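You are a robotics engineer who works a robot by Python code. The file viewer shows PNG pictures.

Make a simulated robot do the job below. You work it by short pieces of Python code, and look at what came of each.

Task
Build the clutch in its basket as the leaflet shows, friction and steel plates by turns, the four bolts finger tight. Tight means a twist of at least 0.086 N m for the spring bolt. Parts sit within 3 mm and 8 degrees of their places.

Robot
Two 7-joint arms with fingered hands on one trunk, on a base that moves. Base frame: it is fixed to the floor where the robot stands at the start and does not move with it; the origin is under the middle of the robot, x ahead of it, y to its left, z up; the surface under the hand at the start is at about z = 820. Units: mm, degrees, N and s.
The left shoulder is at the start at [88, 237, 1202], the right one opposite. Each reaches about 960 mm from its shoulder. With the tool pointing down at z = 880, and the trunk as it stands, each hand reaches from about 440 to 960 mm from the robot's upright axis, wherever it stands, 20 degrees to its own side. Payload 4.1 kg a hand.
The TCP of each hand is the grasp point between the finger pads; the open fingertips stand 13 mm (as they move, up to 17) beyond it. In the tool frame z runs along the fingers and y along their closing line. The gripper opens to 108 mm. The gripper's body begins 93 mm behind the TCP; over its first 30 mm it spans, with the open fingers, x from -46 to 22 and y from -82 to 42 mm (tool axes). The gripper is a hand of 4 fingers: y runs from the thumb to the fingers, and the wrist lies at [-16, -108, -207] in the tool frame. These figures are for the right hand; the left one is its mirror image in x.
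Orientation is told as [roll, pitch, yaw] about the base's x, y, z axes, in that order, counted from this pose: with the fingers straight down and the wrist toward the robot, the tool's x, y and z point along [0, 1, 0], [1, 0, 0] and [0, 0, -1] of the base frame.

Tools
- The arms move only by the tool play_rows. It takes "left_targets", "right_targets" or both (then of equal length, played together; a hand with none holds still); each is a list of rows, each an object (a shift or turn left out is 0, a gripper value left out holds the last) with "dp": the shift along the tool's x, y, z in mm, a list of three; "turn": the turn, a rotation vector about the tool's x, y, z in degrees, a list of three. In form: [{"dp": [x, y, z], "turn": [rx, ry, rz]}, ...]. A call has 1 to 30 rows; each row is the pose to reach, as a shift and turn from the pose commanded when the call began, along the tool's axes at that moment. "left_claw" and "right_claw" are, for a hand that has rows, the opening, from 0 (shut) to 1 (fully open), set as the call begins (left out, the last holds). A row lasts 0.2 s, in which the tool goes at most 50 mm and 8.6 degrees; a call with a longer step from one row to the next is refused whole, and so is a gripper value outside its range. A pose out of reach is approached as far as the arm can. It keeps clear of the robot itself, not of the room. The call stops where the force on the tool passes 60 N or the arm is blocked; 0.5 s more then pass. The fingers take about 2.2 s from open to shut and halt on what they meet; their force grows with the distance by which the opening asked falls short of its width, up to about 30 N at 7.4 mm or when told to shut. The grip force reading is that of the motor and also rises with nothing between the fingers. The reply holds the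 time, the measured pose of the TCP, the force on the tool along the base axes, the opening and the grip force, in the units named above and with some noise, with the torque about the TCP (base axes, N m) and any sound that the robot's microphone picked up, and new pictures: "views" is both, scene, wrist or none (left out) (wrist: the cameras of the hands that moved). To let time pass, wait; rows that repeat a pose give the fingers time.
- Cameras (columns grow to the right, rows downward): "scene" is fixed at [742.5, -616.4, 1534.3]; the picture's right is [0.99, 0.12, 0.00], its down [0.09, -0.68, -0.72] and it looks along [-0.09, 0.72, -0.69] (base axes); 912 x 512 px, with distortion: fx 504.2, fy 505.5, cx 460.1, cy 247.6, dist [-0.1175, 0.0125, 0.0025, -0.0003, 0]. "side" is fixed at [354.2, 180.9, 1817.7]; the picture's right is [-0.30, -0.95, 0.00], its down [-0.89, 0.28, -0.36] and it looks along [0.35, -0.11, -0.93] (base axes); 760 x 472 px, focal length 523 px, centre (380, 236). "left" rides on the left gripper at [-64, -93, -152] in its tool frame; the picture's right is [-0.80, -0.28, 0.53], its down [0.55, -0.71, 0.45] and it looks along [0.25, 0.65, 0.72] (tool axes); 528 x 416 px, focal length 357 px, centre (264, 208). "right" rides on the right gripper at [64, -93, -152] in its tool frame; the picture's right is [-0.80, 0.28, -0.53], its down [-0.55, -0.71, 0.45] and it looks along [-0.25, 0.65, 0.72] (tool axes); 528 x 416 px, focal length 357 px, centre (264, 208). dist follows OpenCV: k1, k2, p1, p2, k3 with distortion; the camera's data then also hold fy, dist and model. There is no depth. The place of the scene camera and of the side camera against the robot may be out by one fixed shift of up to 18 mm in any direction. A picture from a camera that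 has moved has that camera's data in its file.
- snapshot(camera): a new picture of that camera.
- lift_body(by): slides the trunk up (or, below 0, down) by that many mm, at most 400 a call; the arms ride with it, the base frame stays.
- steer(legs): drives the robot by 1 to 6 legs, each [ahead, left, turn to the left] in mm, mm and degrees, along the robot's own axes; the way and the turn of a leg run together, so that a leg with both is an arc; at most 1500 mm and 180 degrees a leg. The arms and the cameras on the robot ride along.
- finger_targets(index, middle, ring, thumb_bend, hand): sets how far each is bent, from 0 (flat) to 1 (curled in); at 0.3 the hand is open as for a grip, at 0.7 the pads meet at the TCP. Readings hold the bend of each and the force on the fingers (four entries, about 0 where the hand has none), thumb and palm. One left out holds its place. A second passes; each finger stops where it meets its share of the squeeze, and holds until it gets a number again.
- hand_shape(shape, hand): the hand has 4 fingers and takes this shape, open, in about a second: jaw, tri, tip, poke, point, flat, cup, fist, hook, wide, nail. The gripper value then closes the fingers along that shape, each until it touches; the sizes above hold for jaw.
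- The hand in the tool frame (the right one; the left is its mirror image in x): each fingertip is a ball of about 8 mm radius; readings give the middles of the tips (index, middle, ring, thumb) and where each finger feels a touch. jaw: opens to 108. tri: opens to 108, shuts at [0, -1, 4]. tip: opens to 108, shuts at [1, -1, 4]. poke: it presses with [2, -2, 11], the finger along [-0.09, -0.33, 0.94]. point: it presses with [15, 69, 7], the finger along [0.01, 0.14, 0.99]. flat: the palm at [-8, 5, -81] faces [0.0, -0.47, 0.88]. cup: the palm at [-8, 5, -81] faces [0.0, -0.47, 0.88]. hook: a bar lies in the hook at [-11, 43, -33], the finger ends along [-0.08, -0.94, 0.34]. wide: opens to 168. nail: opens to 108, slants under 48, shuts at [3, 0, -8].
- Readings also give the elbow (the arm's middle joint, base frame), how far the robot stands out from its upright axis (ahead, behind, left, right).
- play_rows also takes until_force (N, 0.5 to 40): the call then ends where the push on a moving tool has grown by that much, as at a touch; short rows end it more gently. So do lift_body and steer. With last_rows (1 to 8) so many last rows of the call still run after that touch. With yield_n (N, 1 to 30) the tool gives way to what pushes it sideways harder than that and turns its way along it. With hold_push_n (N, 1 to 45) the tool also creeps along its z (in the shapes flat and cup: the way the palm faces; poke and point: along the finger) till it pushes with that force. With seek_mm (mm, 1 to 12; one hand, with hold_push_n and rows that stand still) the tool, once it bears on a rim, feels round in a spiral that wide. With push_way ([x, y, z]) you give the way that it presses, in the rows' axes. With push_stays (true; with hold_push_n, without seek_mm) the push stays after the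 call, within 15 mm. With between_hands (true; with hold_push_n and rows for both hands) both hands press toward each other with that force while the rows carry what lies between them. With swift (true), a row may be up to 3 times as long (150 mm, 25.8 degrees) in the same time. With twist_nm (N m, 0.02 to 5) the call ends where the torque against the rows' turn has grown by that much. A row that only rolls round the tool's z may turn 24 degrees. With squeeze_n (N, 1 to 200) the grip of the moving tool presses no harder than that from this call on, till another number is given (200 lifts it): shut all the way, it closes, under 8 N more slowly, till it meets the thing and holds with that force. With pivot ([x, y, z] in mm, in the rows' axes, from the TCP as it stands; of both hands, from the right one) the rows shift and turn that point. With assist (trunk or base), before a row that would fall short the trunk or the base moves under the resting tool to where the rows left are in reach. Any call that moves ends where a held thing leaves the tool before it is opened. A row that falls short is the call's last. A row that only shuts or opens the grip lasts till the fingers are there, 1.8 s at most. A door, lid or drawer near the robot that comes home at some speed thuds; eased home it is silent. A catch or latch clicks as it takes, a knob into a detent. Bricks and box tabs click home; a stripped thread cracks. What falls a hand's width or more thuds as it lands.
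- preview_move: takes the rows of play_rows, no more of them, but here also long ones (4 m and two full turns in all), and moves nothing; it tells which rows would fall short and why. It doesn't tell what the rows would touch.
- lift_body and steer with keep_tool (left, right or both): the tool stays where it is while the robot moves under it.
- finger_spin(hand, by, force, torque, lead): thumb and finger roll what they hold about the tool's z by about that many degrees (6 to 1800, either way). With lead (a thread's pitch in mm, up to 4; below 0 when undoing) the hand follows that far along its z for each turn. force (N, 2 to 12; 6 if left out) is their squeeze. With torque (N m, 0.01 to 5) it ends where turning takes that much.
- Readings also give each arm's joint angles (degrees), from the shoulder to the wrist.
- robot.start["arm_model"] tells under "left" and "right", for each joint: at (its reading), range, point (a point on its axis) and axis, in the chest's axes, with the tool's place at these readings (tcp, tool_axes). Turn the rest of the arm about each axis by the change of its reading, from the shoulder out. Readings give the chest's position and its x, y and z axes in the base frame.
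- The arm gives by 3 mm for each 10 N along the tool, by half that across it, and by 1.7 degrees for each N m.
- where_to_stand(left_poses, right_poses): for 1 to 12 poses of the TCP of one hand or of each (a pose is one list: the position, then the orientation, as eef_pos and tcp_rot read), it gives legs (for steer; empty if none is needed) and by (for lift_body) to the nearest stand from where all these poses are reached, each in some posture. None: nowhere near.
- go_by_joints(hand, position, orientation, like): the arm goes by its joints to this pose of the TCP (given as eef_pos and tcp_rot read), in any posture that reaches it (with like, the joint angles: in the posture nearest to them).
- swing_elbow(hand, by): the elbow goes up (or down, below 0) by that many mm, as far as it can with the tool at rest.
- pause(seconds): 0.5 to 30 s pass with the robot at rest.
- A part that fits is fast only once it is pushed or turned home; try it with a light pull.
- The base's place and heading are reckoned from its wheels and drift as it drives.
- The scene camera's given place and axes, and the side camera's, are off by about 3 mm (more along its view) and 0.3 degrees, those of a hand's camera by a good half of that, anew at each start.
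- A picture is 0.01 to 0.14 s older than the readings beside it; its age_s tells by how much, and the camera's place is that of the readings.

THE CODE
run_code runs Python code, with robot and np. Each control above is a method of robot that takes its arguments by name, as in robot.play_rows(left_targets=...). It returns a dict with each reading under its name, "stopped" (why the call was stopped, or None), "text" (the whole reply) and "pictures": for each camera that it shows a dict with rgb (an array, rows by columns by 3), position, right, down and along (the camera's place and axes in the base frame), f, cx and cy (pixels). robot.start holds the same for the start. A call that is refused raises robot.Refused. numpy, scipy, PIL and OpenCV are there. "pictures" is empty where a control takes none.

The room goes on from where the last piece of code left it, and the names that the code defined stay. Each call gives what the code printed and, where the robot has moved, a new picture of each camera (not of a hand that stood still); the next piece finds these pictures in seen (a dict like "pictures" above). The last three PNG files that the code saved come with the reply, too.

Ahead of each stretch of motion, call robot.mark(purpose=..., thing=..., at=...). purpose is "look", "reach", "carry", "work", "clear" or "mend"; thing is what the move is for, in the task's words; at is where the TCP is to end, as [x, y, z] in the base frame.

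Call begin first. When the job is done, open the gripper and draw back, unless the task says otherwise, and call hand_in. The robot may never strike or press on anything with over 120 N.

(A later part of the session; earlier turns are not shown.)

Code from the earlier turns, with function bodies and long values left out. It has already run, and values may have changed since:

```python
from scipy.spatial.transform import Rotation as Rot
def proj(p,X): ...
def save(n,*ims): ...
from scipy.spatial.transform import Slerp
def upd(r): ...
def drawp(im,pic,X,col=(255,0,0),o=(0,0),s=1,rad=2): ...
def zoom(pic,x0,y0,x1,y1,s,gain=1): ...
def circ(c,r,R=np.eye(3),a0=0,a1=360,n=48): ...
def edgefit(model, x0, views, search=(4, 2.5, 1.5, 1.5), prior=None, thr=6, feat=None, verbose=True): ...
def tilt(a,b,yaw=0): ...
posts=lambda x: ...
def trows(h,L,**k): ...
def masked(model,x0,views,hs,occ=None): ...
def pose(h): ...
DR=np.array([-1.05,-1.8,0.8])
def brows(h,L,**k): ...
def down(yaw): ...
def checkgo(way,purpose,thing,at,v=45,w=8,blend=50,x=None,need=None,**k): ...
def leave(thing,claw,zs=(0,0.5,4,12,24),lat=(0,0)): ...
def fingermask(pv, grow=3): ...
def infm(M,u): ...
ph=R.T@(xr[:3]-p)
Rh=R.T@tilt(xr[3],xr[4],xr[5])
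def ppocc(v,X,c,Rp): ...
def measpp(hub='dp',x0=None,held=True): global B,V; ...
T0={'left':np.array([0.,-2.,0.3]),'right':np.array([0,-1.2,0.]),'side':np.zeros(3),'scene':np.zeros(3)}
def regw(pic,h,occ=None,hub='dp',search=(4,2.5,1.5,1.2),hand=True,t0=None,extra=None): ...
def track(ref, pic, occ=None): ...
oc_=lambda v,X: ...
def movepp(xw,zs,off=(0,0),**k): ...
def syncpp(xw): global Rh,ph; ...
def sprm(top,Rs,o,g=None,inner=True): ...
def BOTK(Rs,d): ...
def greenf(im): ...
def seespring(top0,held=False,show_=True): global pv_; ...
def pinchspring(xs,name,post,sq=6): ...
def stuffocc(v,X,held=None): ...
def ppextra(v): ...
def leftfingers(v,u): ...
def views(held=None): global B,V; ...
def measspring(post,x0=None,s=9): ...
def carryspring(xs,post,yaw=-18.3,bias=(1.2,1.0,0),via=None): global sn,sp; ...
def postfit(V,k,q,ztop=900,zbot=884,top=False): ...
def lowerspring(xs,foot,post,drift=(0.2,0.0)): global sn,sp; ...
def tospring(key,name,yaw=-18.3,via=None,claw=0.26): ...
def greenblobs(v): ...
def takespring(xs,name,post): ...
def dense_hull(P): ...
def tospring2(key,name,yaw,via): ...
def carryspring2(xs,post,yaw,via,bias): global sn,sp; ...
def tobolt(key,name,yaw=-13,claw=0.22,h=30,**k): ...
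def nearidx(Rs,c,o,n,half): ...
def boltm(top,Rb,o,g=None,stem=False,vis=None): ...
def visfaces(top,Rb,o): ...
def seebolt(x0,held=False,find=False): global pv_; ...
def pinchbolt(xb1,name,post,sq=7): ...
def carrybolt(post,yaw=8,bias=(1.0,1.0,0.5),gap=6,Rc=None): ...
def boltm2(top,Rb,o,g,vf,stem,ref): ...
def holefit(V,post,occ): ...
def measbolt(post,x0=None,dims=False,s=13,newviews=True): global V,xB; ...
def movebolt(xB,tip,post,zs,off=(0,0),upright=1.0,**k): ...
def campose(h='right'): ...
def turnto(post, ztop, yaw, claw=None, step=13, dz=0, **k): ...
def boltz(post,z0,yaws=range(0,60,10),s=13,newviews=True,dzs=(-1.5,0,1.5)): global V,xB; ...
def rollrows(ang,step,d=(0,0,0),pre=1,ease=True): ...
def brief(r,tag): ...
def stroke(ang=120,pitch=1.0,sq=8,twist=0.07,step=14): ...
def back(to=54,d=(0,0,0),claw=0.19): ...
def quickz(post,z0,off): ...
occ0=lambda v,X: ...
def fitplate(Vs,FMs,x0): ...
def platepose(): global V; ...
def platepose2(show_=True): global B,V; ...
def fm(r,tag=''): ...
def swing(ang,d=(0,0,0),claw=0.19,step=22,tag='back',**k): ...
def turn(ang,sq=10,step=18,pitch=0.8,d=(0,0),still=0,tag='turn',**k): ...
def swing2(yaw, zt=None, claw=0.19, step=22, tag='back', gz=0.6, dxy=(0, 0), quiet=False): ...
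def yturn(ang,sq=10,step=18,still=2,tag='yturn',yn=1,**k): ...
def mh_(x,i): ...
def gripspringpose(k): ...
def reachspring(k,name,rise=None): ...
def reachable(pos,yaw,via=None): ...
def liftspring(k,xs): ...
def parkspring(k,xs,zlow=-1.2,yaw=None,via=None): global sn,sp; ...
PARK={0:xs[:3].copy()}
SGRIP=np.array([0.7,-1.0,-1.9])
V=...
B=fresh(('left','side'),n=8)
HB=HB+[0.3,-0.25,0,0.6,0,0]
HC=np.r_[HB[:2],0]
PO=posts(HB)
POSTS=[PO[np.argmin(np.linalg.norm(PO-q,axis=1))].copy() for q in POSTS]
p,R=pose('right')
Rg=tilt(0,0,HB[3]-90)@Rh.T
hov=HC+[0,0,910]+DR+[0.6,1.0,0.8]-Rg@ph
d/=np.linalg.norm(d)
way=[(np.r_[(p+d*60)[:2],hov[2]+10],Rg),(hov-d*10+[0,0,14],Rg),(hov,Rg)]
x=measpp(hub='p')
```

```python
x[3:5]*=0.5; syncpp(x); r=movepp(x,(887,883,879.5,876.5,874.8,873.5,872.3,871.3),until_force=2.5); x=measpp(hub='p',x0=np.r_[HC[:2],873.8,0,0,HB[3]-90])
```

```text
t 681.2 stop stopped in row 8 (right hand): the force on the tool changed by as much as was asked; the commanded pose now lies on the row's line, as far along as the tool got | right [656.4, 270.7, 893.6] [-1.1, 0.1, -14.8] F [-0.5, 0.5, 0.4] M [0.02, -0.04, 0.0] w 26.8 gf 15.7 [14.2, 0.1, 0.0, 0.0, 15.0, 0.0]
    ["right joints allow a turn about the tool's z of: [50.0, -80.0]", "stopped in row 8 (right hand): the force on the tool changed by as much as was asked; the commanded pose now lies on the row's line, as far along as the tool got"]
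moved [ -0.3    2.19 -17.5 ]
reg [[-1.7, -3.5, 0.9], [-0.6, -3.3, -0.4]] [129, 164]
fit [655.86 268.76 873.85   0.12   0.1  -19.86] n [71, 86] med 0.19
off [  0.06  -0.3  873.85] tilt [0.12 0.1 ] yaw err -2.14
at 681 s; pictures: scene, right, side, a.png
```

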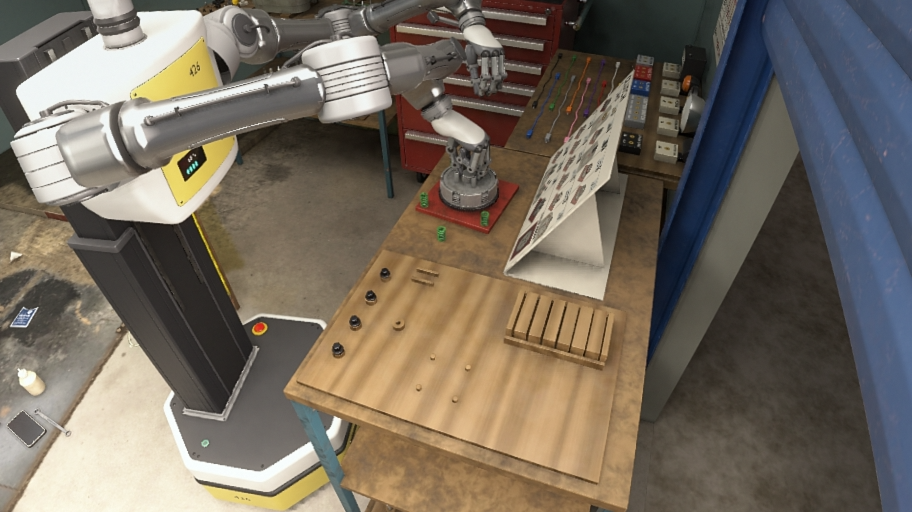

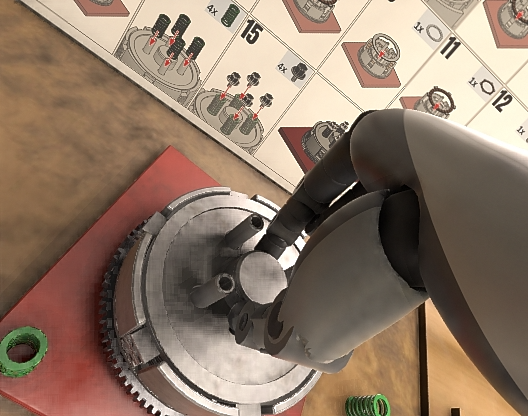

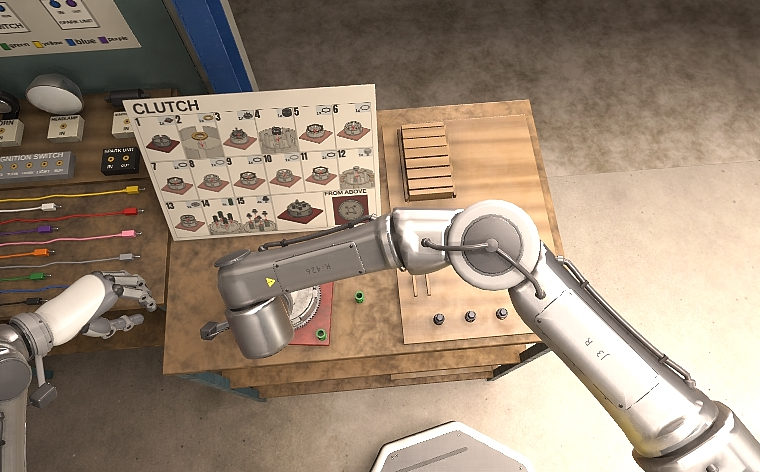

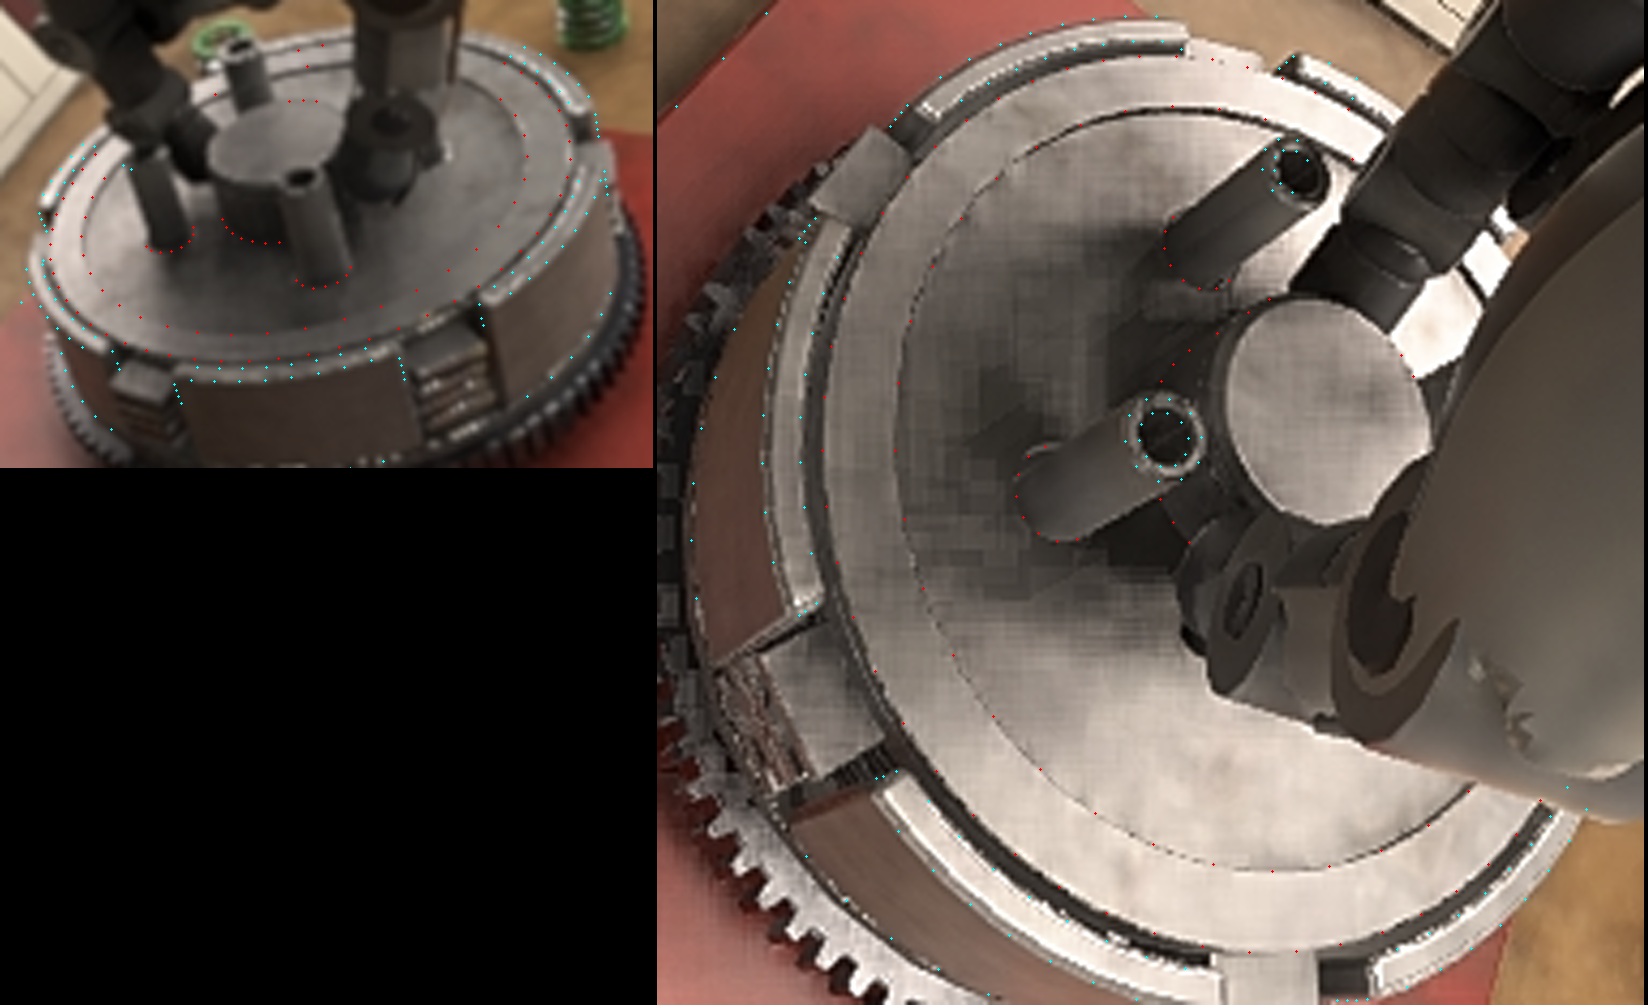

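```python
XPP=np.r_[x[:2],873.75,0,0,HB[3]-90]
r=leave('pressure plate',0.38,zs=(0,0.5,5,16,28))
def fetchspring(k,name,yaw,via=None):
    Rg=down(yaw); pg=PARK[k]-Rg@SGRIP; p,R=pose('right'); sl=Slerp([0,1],Rot.from_matrix([R,Rg])); d=(pg-p)*[1,1,0]; D=np.linalg.norm(d); d/=D
    way=[(np.r_[(p+d*12)[:2],max(934,p[2]+4)],sl(.15).as_matrix()),(np.r_[(pg-d*8)[:2],928],Rg),(pg+[0,0,22],Rg),(pg+[0,0,1],Rg)]
    r=checkgo(way,'reach',name,pg,blend=[12,30,8],claw=0.27,ease=2.5)
    return seespring(PARK[k])
def pickspring(k,xs,name):
    p,R=pose('right'); d=np.clip(R.T@(xs[:3]-p)-SGRIP+[0,0,0.2],-3.5,3.5); print('d',d.round(2))
    r=trows('right',[d,d,d],claw=0.06,squeeze_n=6); print(r['right_fingertips'])
    assert 11<r['right_grip_width']<19
    robot.mark(purpose='carry',thing=name,at=(POSTS[k]+DR+[0,0,1]).round(1).tolist())
    r=brows('right',[[0,0,z_] for z_ in (3,11,25,40,50)]); p,R=pose('right')
    return seespring(p+R@SGRIP,held=True)
def bringspring(k,xs,yaw,bias=(0.6,0.8,0)):
    global sp,sn
    post=POSTS[k]; p,R=pose('right'); sp=R.T@(xs[:3]-p); sn=R.T@tilt(xs[3],xs[4])[:,2]
    Ra=down(yaw); Rg=Rot.from_rotvec(np.cross(Ra@sn,[0,0,1])).as_matrix()@Ra
    hov=post+DR+bias+[0,0,6+28.3]-Rg@sp; d=(hov-p)*[1,1,0]; d/=np.linalg.norm(d); sl=Slerp([0,1],Rot.from_matrix([R,Rg]))
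    way=[(np.r_[(p+d*22)[:2],hov[2]+11],sl(.4).as_matrix()),(hov-d*4+[0,0,11],Rg),(hov,Rg)]
    r=checkgo(way,None,'',hov,v=45,blend=[25,9],hold=1)
    return measspring(post)
xs=fetchspring(1,'spring 1',-42)
```

```text
t 683.7 stop None | right [655.0, 267.9, 920.1] [-1.1, 0.1, -14.8] F [0.3, 0.4, -0.6] M [-0.01, -0.02, -0.02] w 42.4 gf 0.0 [0.2, 0.0, 0.0, 0.0, 0.0, 0.0]
    ["right joints allow a turn about the tool's z of: [50.0, -80.0]"]
7 {'hand-leaflet': 163, 'hand-rack': 1043, 'hand-table': 31, 'hand-lefthand': 115, 'hand-posts': 16}
every row is in reach
t 685.6 stop None | right [564.9, 224.2, 862.3] [-0.1, -0.1, -41.9] F [-0.2, 0.0, 0.0] M [-0.01, -0.03, 0.02] w 28.1 gf 0.1 [0.0, 0.0, 0.1, 0.0, 0.0, 0.1]
    ["right joints allow a turn about the tool's z of: [230.0, -110.0]"]
[[0.0, 22.2, 3.9], [-9.1, -4.1, -51.1], [-26.1, -7.9, -60.2], [-1.2, -23.0, 3.5]] [102.8, 0.0, -95.7, 77.4, -102.3, 94.2, -40.1] [516.5, -8.4, 1222.8]
fit [564.21 224.04 862.58   0.     0.01] n [71] med 0.19
top in tool [-0.28 -0.17 -0.51]
at 686 s; pictures: scene, right, side, a.png
```

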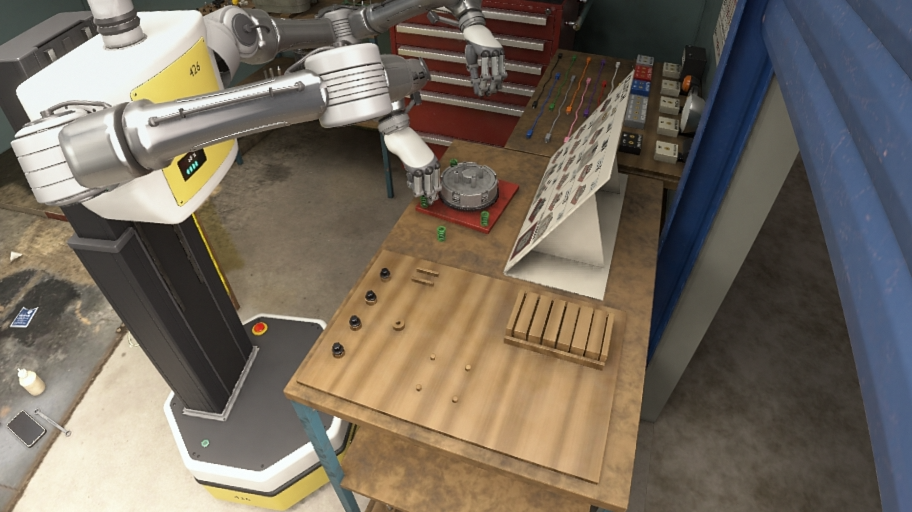

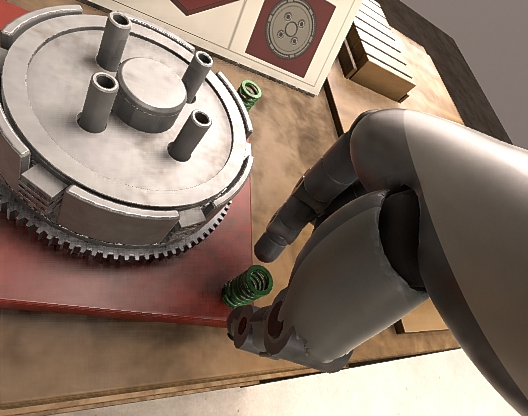

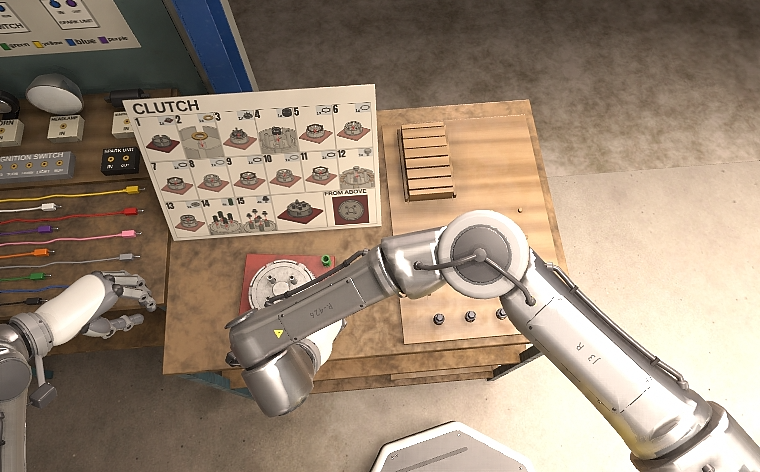

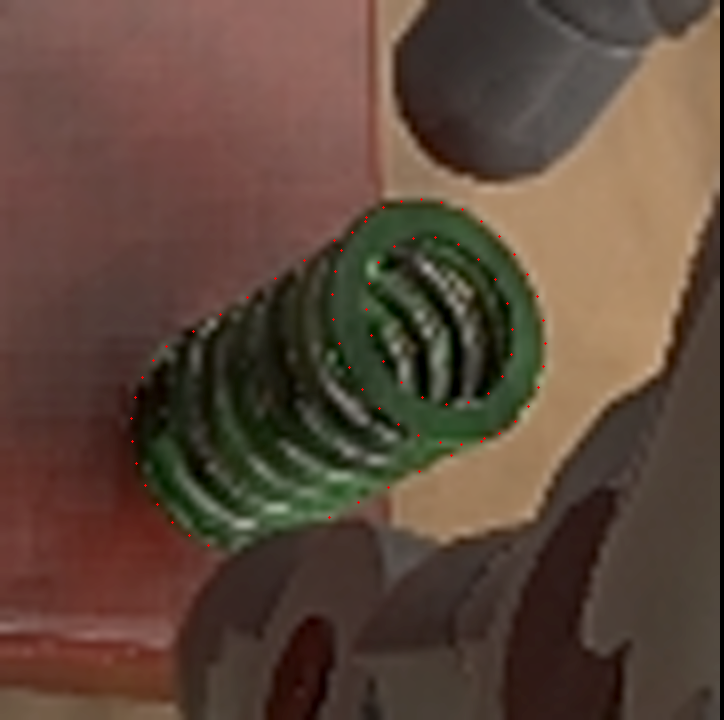

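```python
xs=pickspring(1,xs,'spring 1')
assert abs(xs[3])<5 and abs(xs[4])<5
xs,foot=bringspring(1,xs,-35)
```

```text
d [-0.98  0.83  1.59]
t 686.7 stop None | right [565.7, 222.5, 860.9] [-0.1, -0.1, -41.9] F [0.0, -0.4, 0.0] M [-0.01, 0.0, 0.01] w 14.3 gf 5.9 [5.2, 0.0, 0.1, 0.1, 5.2, 0.1]
    ["right joints allow a turn about the tool's z of: [230.0, -110.0]"]
[[1.2, 12.6, 4.1], [-8.3, -3.5, -54.0], [-26.5, -7.6, -63.3], [0.6, -14.4, 3.0]]
t 688.1 stop None | right [565.6, 222.6, 910.6] [0.0, -0.1, -41.7] F [-0.7, 0.2, 0.2] M [-0.01, -0.02, 0.0] w 11.8 gf 6.1 [5.9, 0.1, 0.1, 0.1, 5.8, 0.1]
    ["right joints allow a turn about the tool's z of: [230.0, -110.0]"]
fit [565.74 222.67 912.36   0.07   0.41] n [44] med 0.09
top in tool [ 0.37 -0.04 -2.21]
4 {'hand-leaflet': 178, 'hand-rack': 1100, 'hand-table': 94, 'hand-lefthand': 110, 'hand-posts': 22}
every row is in reach
t 689.4 stop None | right [629.7, 254.3, 936.1] [0.1, -0.1, -35.1] F [0.4, 0.0, 0.4] M [0.04, 0.01, 0.0] w 11.8 gf 6.0 [5.9, 0.1, 0.1, 0.0, 5.8, 0.0]
    ["right joints allow a turn about the tool's z of: [60.0, -100.0]"]
[[1.1, 13.3, 4.0], [-8.9, -2.4, -63.8], [-27.6, -4.7, -71.0], [0.6, -14.4, 3.0]] [108.1, 1.7, -92.0, 66.7, -101.6, 91.9, -58.8] [510.3, -9.5, 1260.7]
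reg [[-1.8, -2.9, -0.9], [-1.9, -3.2, -0.8]] [314, 290]
fit [630.26 257.81 941.17  -0.8    0.76] n [25, 39] med 0.27
top [ -0.56   1.64 941.17] foot [ -0.94   1.24 912.87]
at 689 s; pictures: scene, right, side, a.png
```

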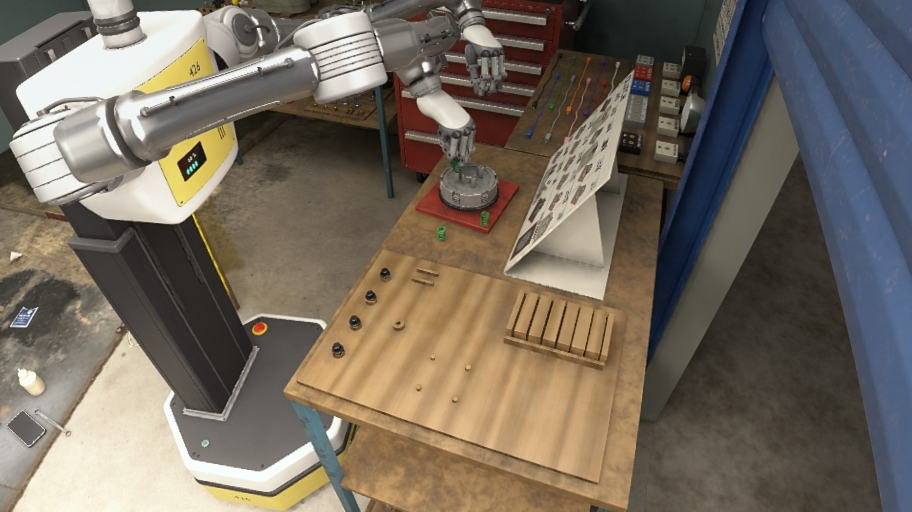

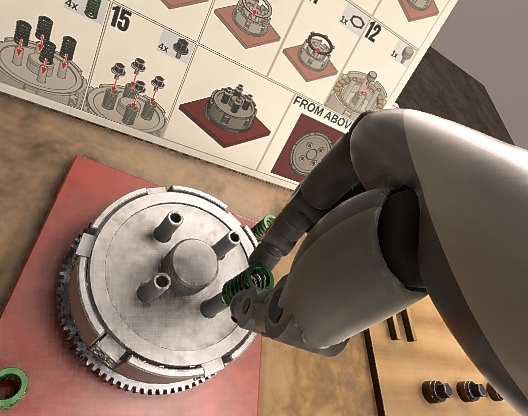

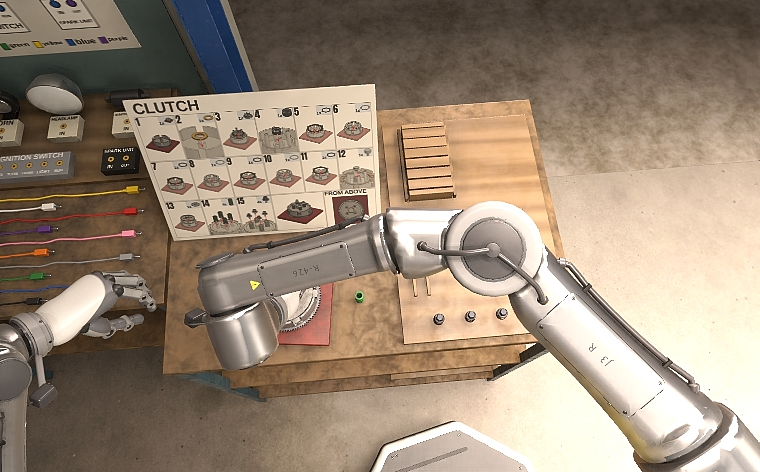

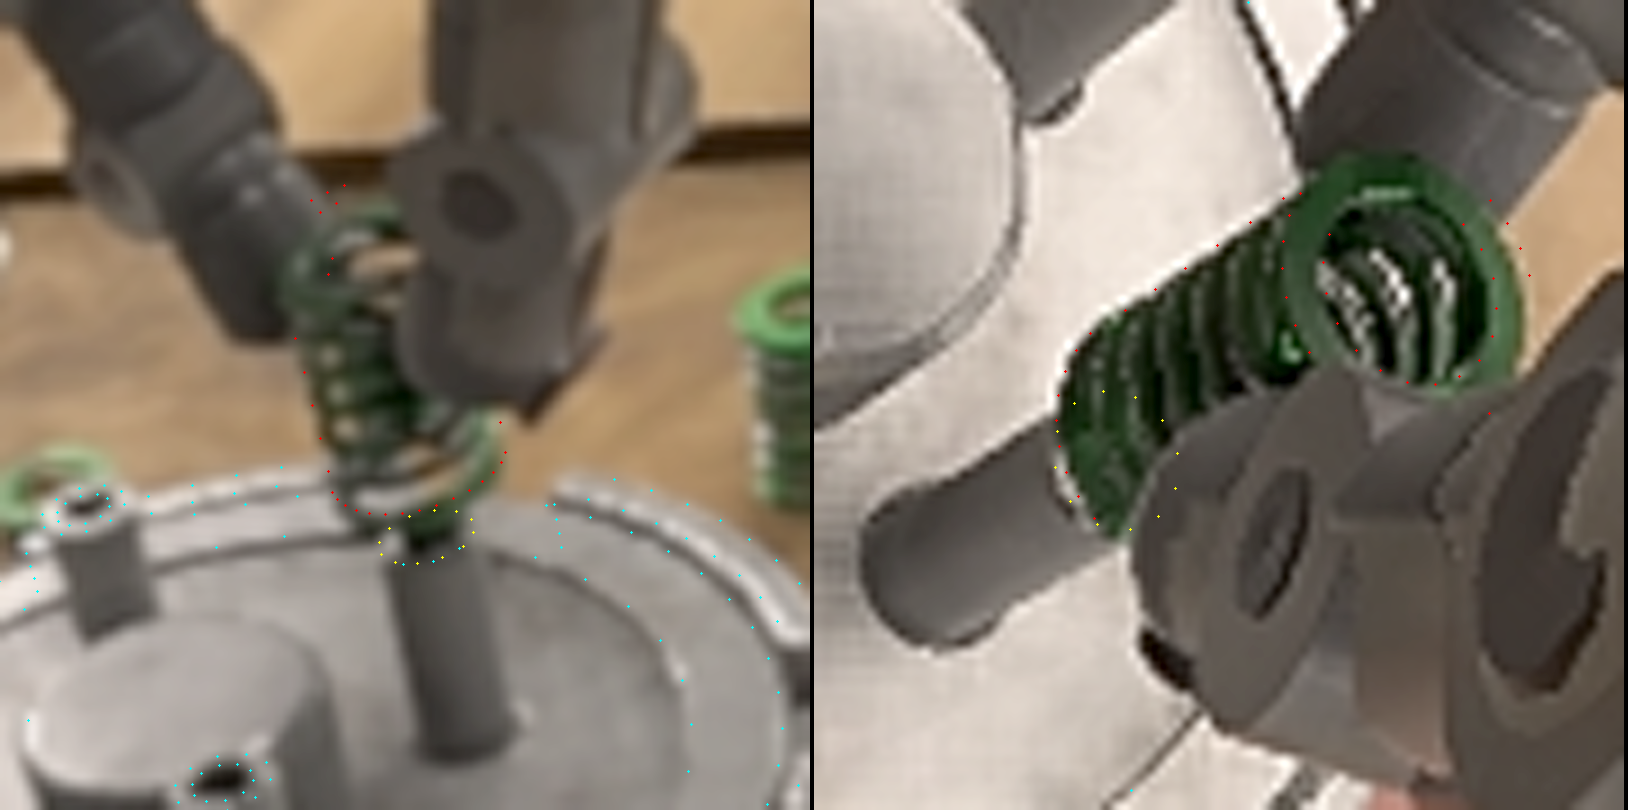

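```python
p,R=pose('right'); print(p,sp,p-DR+V[1]['regx']+R@sp)
def measspring2(post,x0=None,s=9,newviews=True):
    global V
    p,R=pose('right'); n=R@sn; top=p-DR+T0['right']+R@sp if x0 is None else x0[:3]
    if newviews: V=views(np.vstack([circ(top,8.2)[0],circ(top-n*28.3,8.2)[0]]))
    FM=fingermask(B['right'],1)
    if x0 is None: x0=np.r_[p-DR+V[1]['regx']+R@sp,np.degrees(-n[1]),np.degrees(n[0])]
    m=lambda x,i:sprm(x[:3],tilt(x[3],x[4]),V[i]['position'])
    g=V[0]['rgb'].astype(float); G=np.clip((g[...,1]-(g[...,0]+g[...,2])/2)/(g.sum(-1)/3+15)*400,0,255); VG=dict(V[0]); VG['rgb']=np.repeat(G[...,None],3,2).astype(np.uint8); VV=[VG,V[1]]
    mm=masked(m,x0,VV,['x','x'],lambda i,X,u:infm(FM,u) if i==1 else leftfingers(V[0],u))
    x=edgefit(mm,x0,VV,search=(2.5,1.5,1.2),prior=(1.5,1.5,.7,1.2,1.2)); foot=x[:3]-tilt(x[3],x[4])[:,2]*28.3
    print('from tool',(x0[:3]-post*[1,1,0]).round(2),'top',(x[:3]-post*[1,1,0]).round(2),'foot',(foot-post*[1,1,0]).round(2))
    ims=[]
    for i,v in enumerate(V):
        u=proj(v,np.array([foot+[0,0,6]]))[0].round().astype(int); b=(u[0]-45,u[1]-45,u[0]+45,u[1]+45); im=zoom(v,*b,s,1.3)
        drawp(im,v,mm(x,i)[0],(255,0,0),b[:2],s,1); drawp(im,v,v['regpts'],(0,255,255),b[:2],s,1); drawp(im,v,circ(post,4.5,n=12)[0],(255,255,0),b[:2],s,1); ims.append(im)
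    save('a.png',*ims); return x,foot
xs,foot=measspring2(POSTS[1])
```

```text
[630.87726427 254.95549565 935.85572804] [ 0.36904634 -0.04049979 -2.20726701] [630.18581641 253.87510831 936.49940008]
reg [[-1.8, -2.9, -0.9], [-1.9, -3.2, -0.7]] [314, 290]
fit [631.23 254.92 936.86   0.19   0.23] n [22, 34] med 0.2
from tool [ -0.64  -2.29 936.52] top [  0.41  -1.25 936.86] foot [  0.29  -1.16 908.56]
at 689 s; pictures: a.png
```

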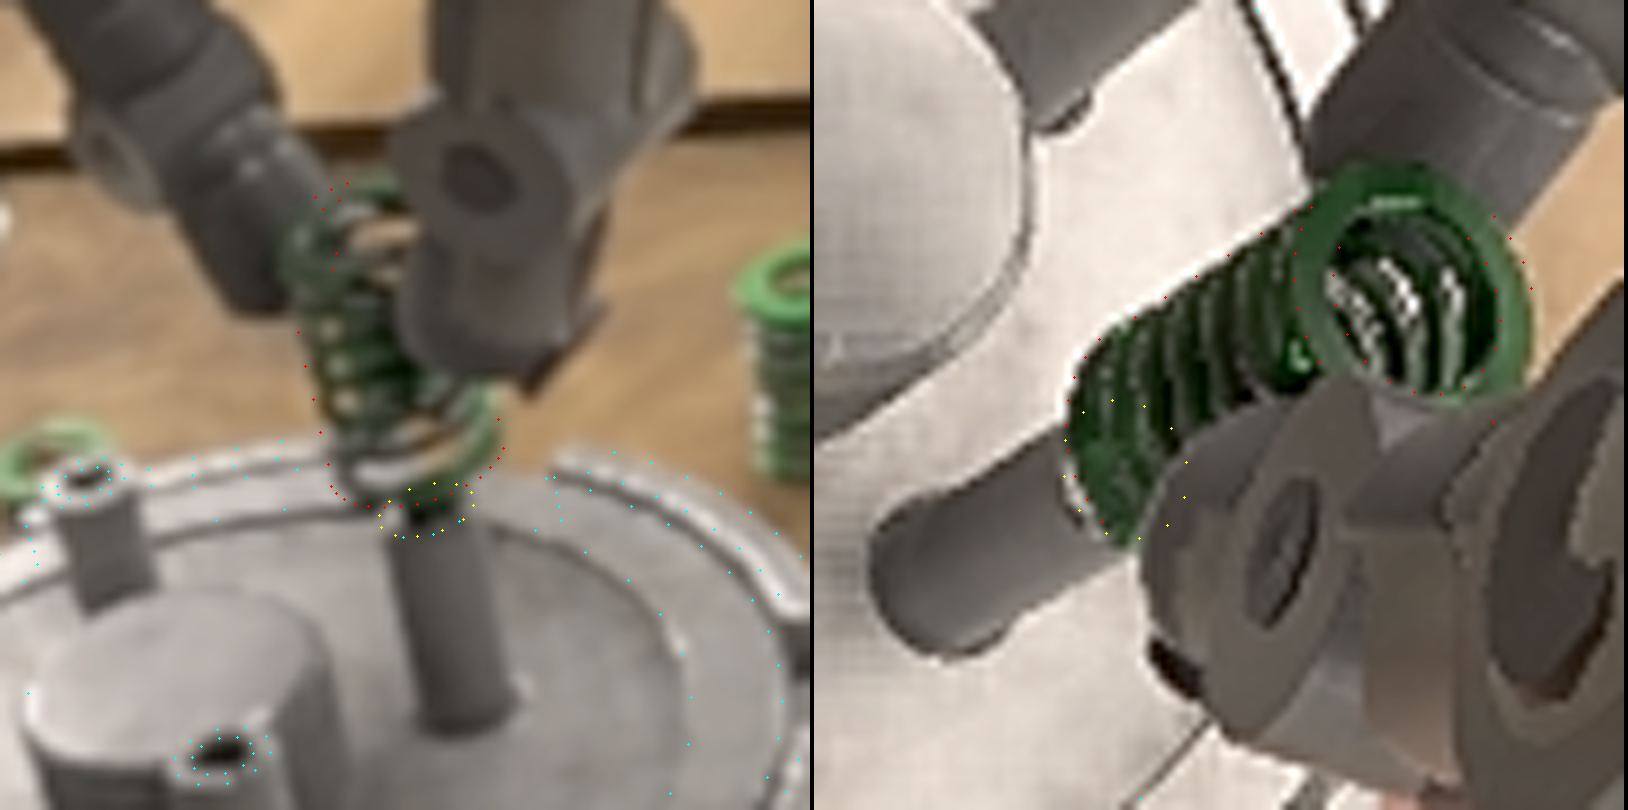

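```python
def lowerspring2(xs,foot,post,off=(0,0),zend=875.6):
    p,R=pose('right'); top=xs[:3]; d1=(post-foot)[:2]+off; d2=(post-top)[:2]+off; L=[]
    for z_ in (foot[2]-1.2,904.5,902,898,893,888,883.5,880,878,876.7,zend):
        f=np.clip((902-z_)/24,0,1); dd=d1*(1-f)+d2*f; L.append([dd[0],dd[1],z_-foot[2]])
    r=brows('right',L,until_force=2.2); p2,R2=pose('right'); print('moved',(p2-p).round(2))
    return measspring2(post)
xs,foot=lowerspring2(xs,foot,POSTS[1],off=(-0.3,0))
```

```text
t 691.9 stop None | right [629.2, 257.3, 904.3] [0.2, -0.1, -35.1] F [0.5, -0.7, 2.2] M [0.01, 0.0, 0.01] w 11.6 gf 6.1 [6.6, 0.0, 0.0, 0.0, 6.1, 0.1]
    ["right joints allow a turn about the tool's z of: [50.0, -100.0]"]
moved [ -1.93   1.75 -32.  ]
reg [[-0.7, -4.2, -2.1], [-0.2, -1.7, -0.6]] [272, 267]
fit [629.33 257.78 906.84  -0.25  -0.29] n [24, 45] med 0.19
from tool [ -0.84   0.96 904.62] top [ -1.49   1.61 906.84] foot [ -1.35   1.49 878.55]
at 692 s; pictures: scene, right, side, a.png
```

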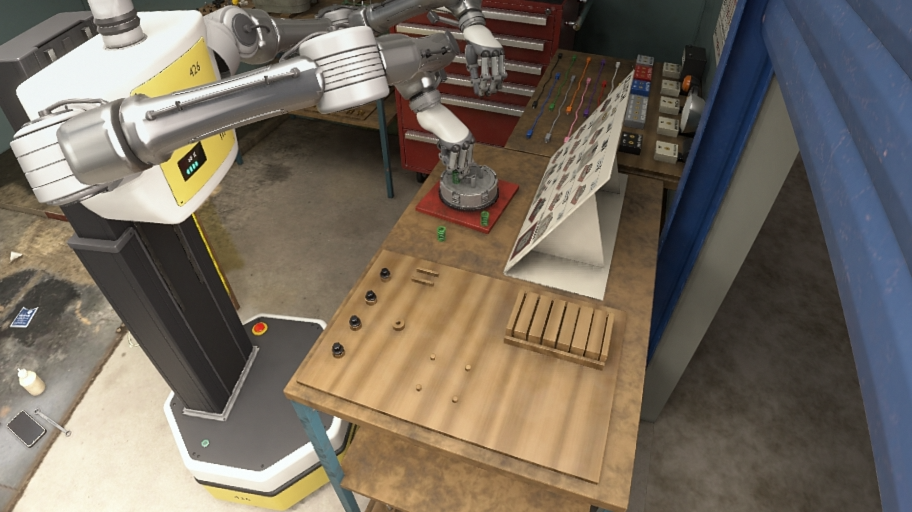

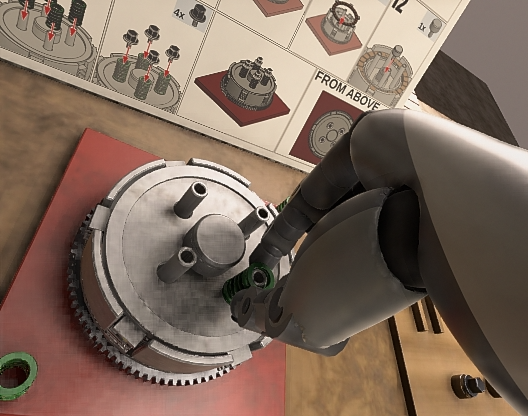

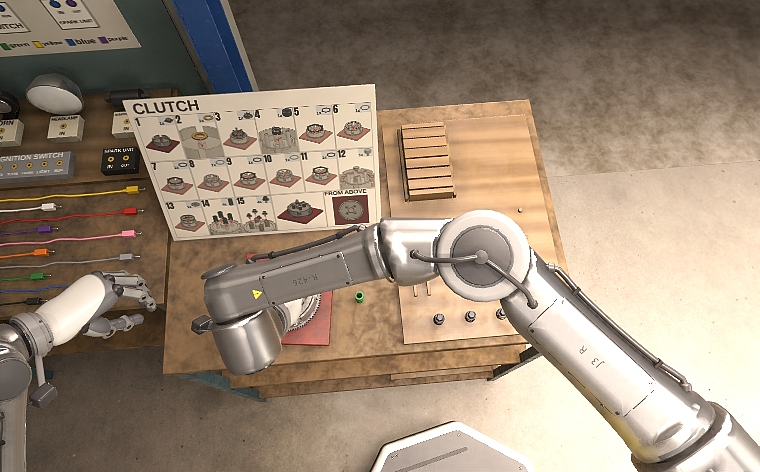

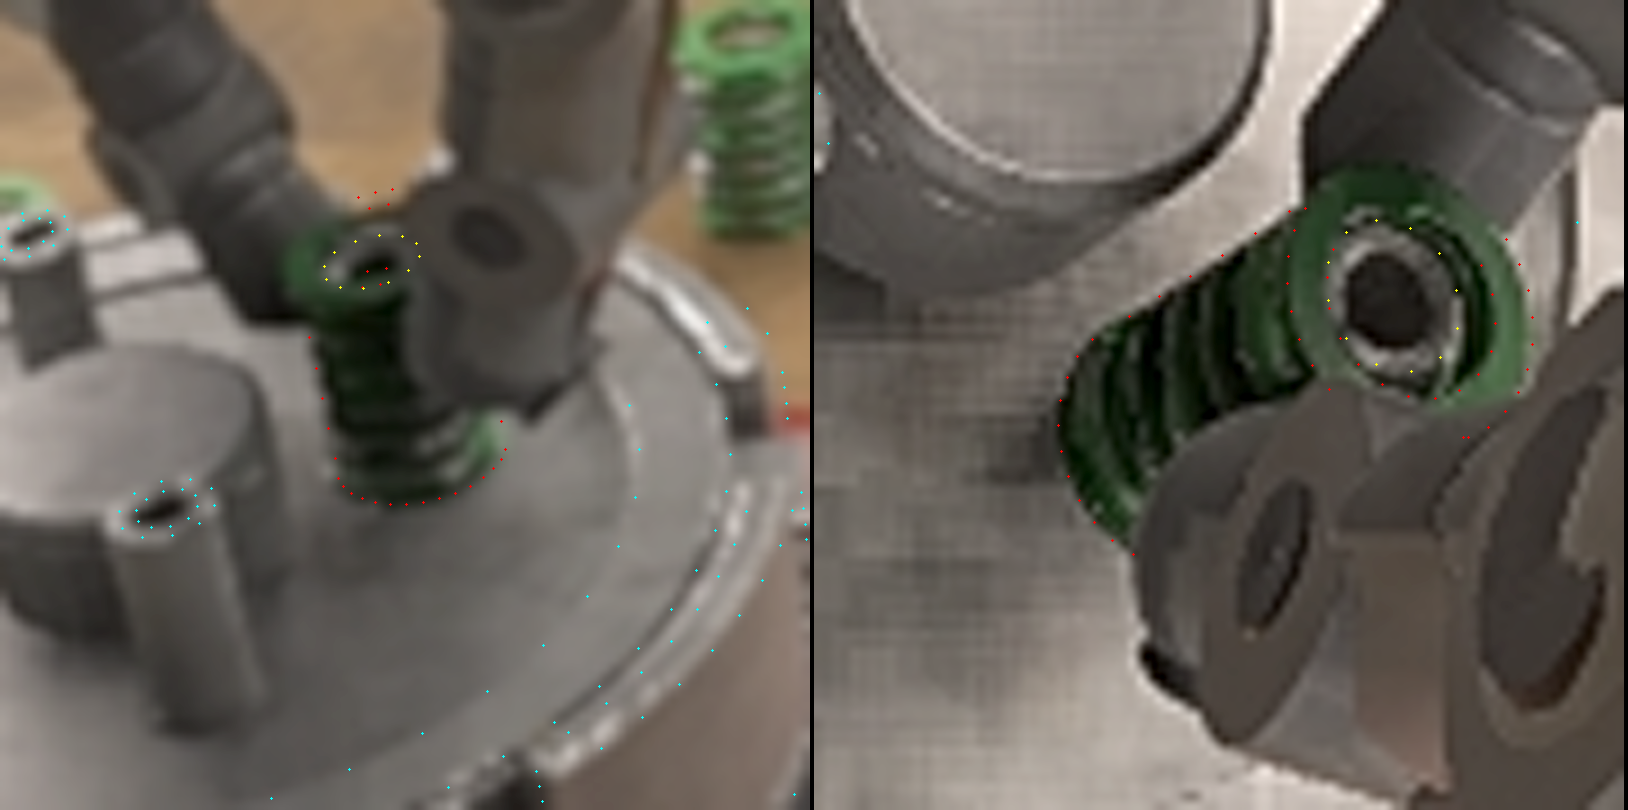

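```python
r=leave('spring 1',0.22,zs=(0,0.5,5,15))
ONPOST=[(POSTS[1],8.2,905.6)]
xs=fetchspring(2,'spring 2',-30)
```

```text
t 694.0 stop None | right [629.5, 257.6, 917.7] [0.2, -0.1, -35.1] F [0.1, -0.9, -0.2] M [-0.01, 0.04, 0.02] w 22.3 gf 0.1 [0.0, 0.0, 0.0, 0.0, 0.0, 0.0]
    ["right joints allow a turn about the tool's z of: [50.0, -100.0]"]
7 {'hand-leaflet': 123, 'hand-rack': 1042, 'hand-table': 17, 'hand-lefthand': 112, 'hand-posts': 15}
every row is in reach
t 695.8 stop None | right [612.6, 133.8, 848.6] [-0.1, -0.2, -30.0] F [-0.4, 0.0, 0.3] M [-0.01, 0.03, -0.02] w 27.3 gf 0.0 [0.0, 0.0, 0.0, 0.1, 0.0, 0.1]
    ["right joints allow a turn about the tool's z of: [250.0, -90.0]"]
[[-0.1, 21.7, 4.4], [-8.6, -4.5, -51.1], [-26.6, -7.5, -60.2], [-0.6, -22.8, 2.9]] [99.7, 14.5, -99.6, 91.2, -112.1, 85.5, -48.7] [541.7, -105.1, 1232.7]
fit [613.35 135.11 848.98  -0.     0.  ] n [76] med 0.16
top in tool [ 1.63 -0.3  -0.73]
at 696 s; pictures: scene, right, side, a.png
```

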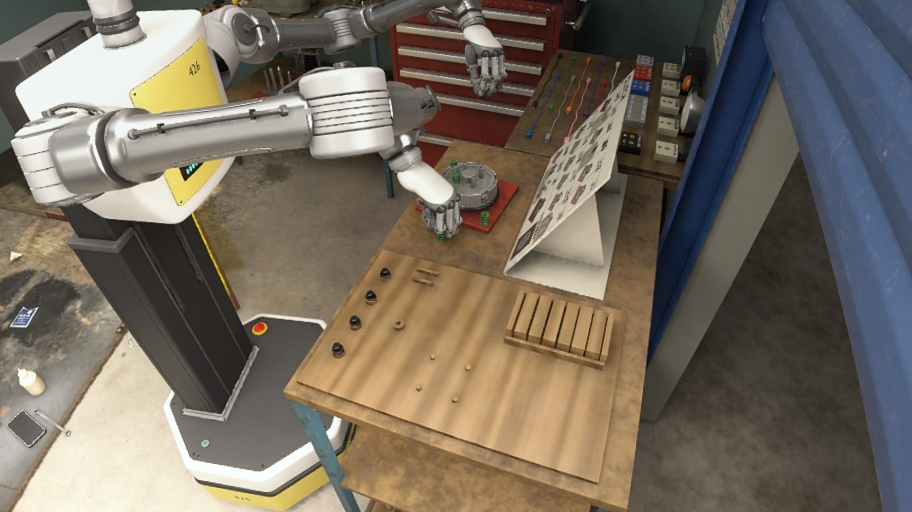

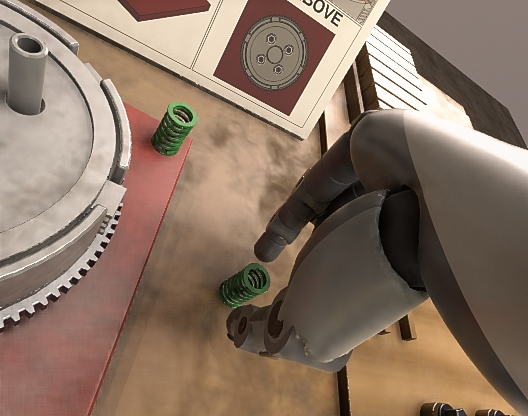

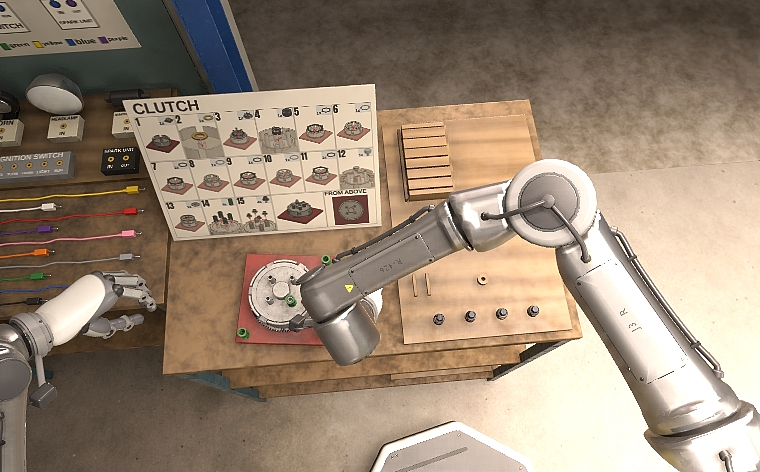

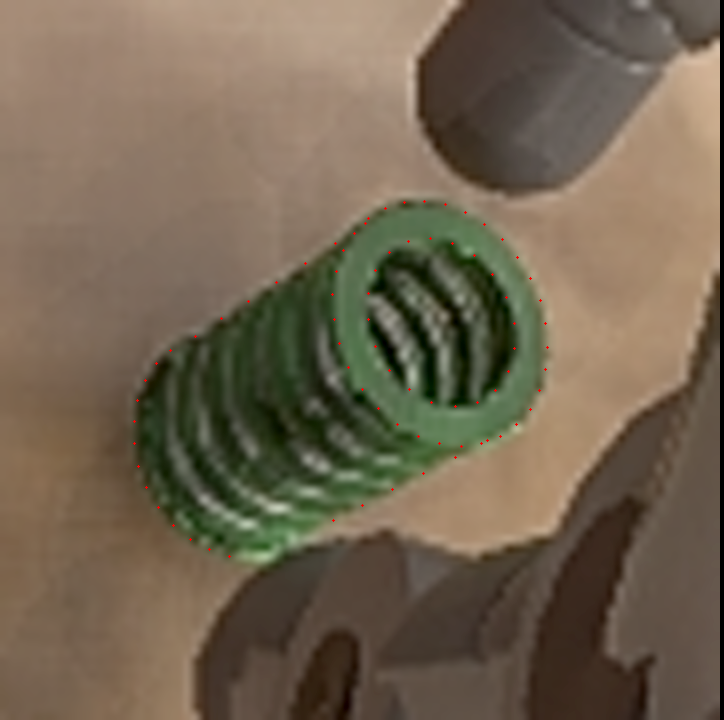

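```python
measspring_old=measspring
def bringspring(k,xs,yaw,bias=(0.6,1.4,0)):
    global sp,sn
    post=POSTS[k]; p,R=pose('right'); sp=R.T@(xs[:3]-p); sn=R.T@tilt(xs[3],xs[4])[:,2]
    Ra=down(yaw); Rg=Rot.from_rotvec(np.cross(Ra@sn,[0,0,1])).as_matrix()@Ra
    hov=post+DR+bias+[0,0,6+28.3]-Rg@sp; d=(hov-p)*[1,1,0]; d/=np.linalg.norm(d); sl=Slerp([0,1],Rot.from_matrix([R,Rg]))
    way=[(np.r_[(p+d*22)[:2],hov[2]+11],sl(.4).as_matrix()),(hov-d*4+[0,0,11],Rg),(hov,Rg)]
    r=checkgo(way,None,'',hov,v=45,blend=[25,9],hold=1)
    return measspring2(post)
xs=pickspring(2,xs,'spring 2')
assert abs(xs[3])<5 and abs(xs[4])<5
xs,foot=bringspring(2,xs,-35)
```

```text
d [0.93 0.7  1.37]
t 696.9 stop None | right [614.9, 135.6, 847.8] [-0.1, -0.2, -30.0] F [0.4, -0.2, 0.3] M [0.01, -0.01, -0.02] w 14.5 gf 5.9 [5.4, 0.0, 0.1, 0.1, 5.4, 0.0]
    ["right joints allow a turn about the tool's z of: [250.0, -90.0]"]
[[1.0, 10.9, 3.8], [-9.5, -4.1, -53.1], [-26.9, -6.9, -61.7], [0.0, -17.0, 3.3]]
t 698.2 stop None | right [615.5, 134.0, 897.0] [0.0, -0.2, -30.0] F [0.3, -0.3, 0.3] M [0.01, -0.03, 0.03] w 11.3 gf 6.4 [5.5, 0.0, 0.0, 0.1, 5.4, 0.1]
    ["right joints allow a turn about the tool's z of: [250.0, -90.0]"]
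fit [614.76 135.68 897.15   0.     0.45] n [39] med 0.07
top in tool [ 0.95 -1.72 -1.03]
7 {'hand-leaflet': 141, 'hand-rack': 1095, 'hand-table': 79, 'hand-lefthand': 84, 'hand-posts': 23}
every row is in reach
t 700.3 stop None | right [680.4, 280.9, 937.9] [0.4, -0.3, -34.8] F [-0.2, -0.2, -0.7] M [0.02, 0.03, -0.01] w 11.3 gf 6.2 [5.6, 0.0, 0.1, 0.0, 5.5, 0.0]
    ["right joints allow a turn about the tool's z of: [20.0, -90.0]"]
[[0.1, 11.5, 4.1], [-9.5, -2.5, -63.2], [-27.0, -5.3, -70.8], [0.3, -15.8, 3.0]] [107.2, -3.5, -92.0, 50.7, -102.8, 89.2, -69.3] [497.9, 20.9, 1245.1]
reg [[-2.0, -2.5, -0.3], [-0.9, -2.9, -1.3]] [274, 244]
fit [680.58 282.86 938.62  -0.03   0.14] n [14, 46] med 0.19
from tool [ -0.56  -0.22 937.08] top [ -0.18   0.93 938.62] foot [ -0.25   0.92 910.32]
at 700 s; pictures: scene, right, side, a.png
```

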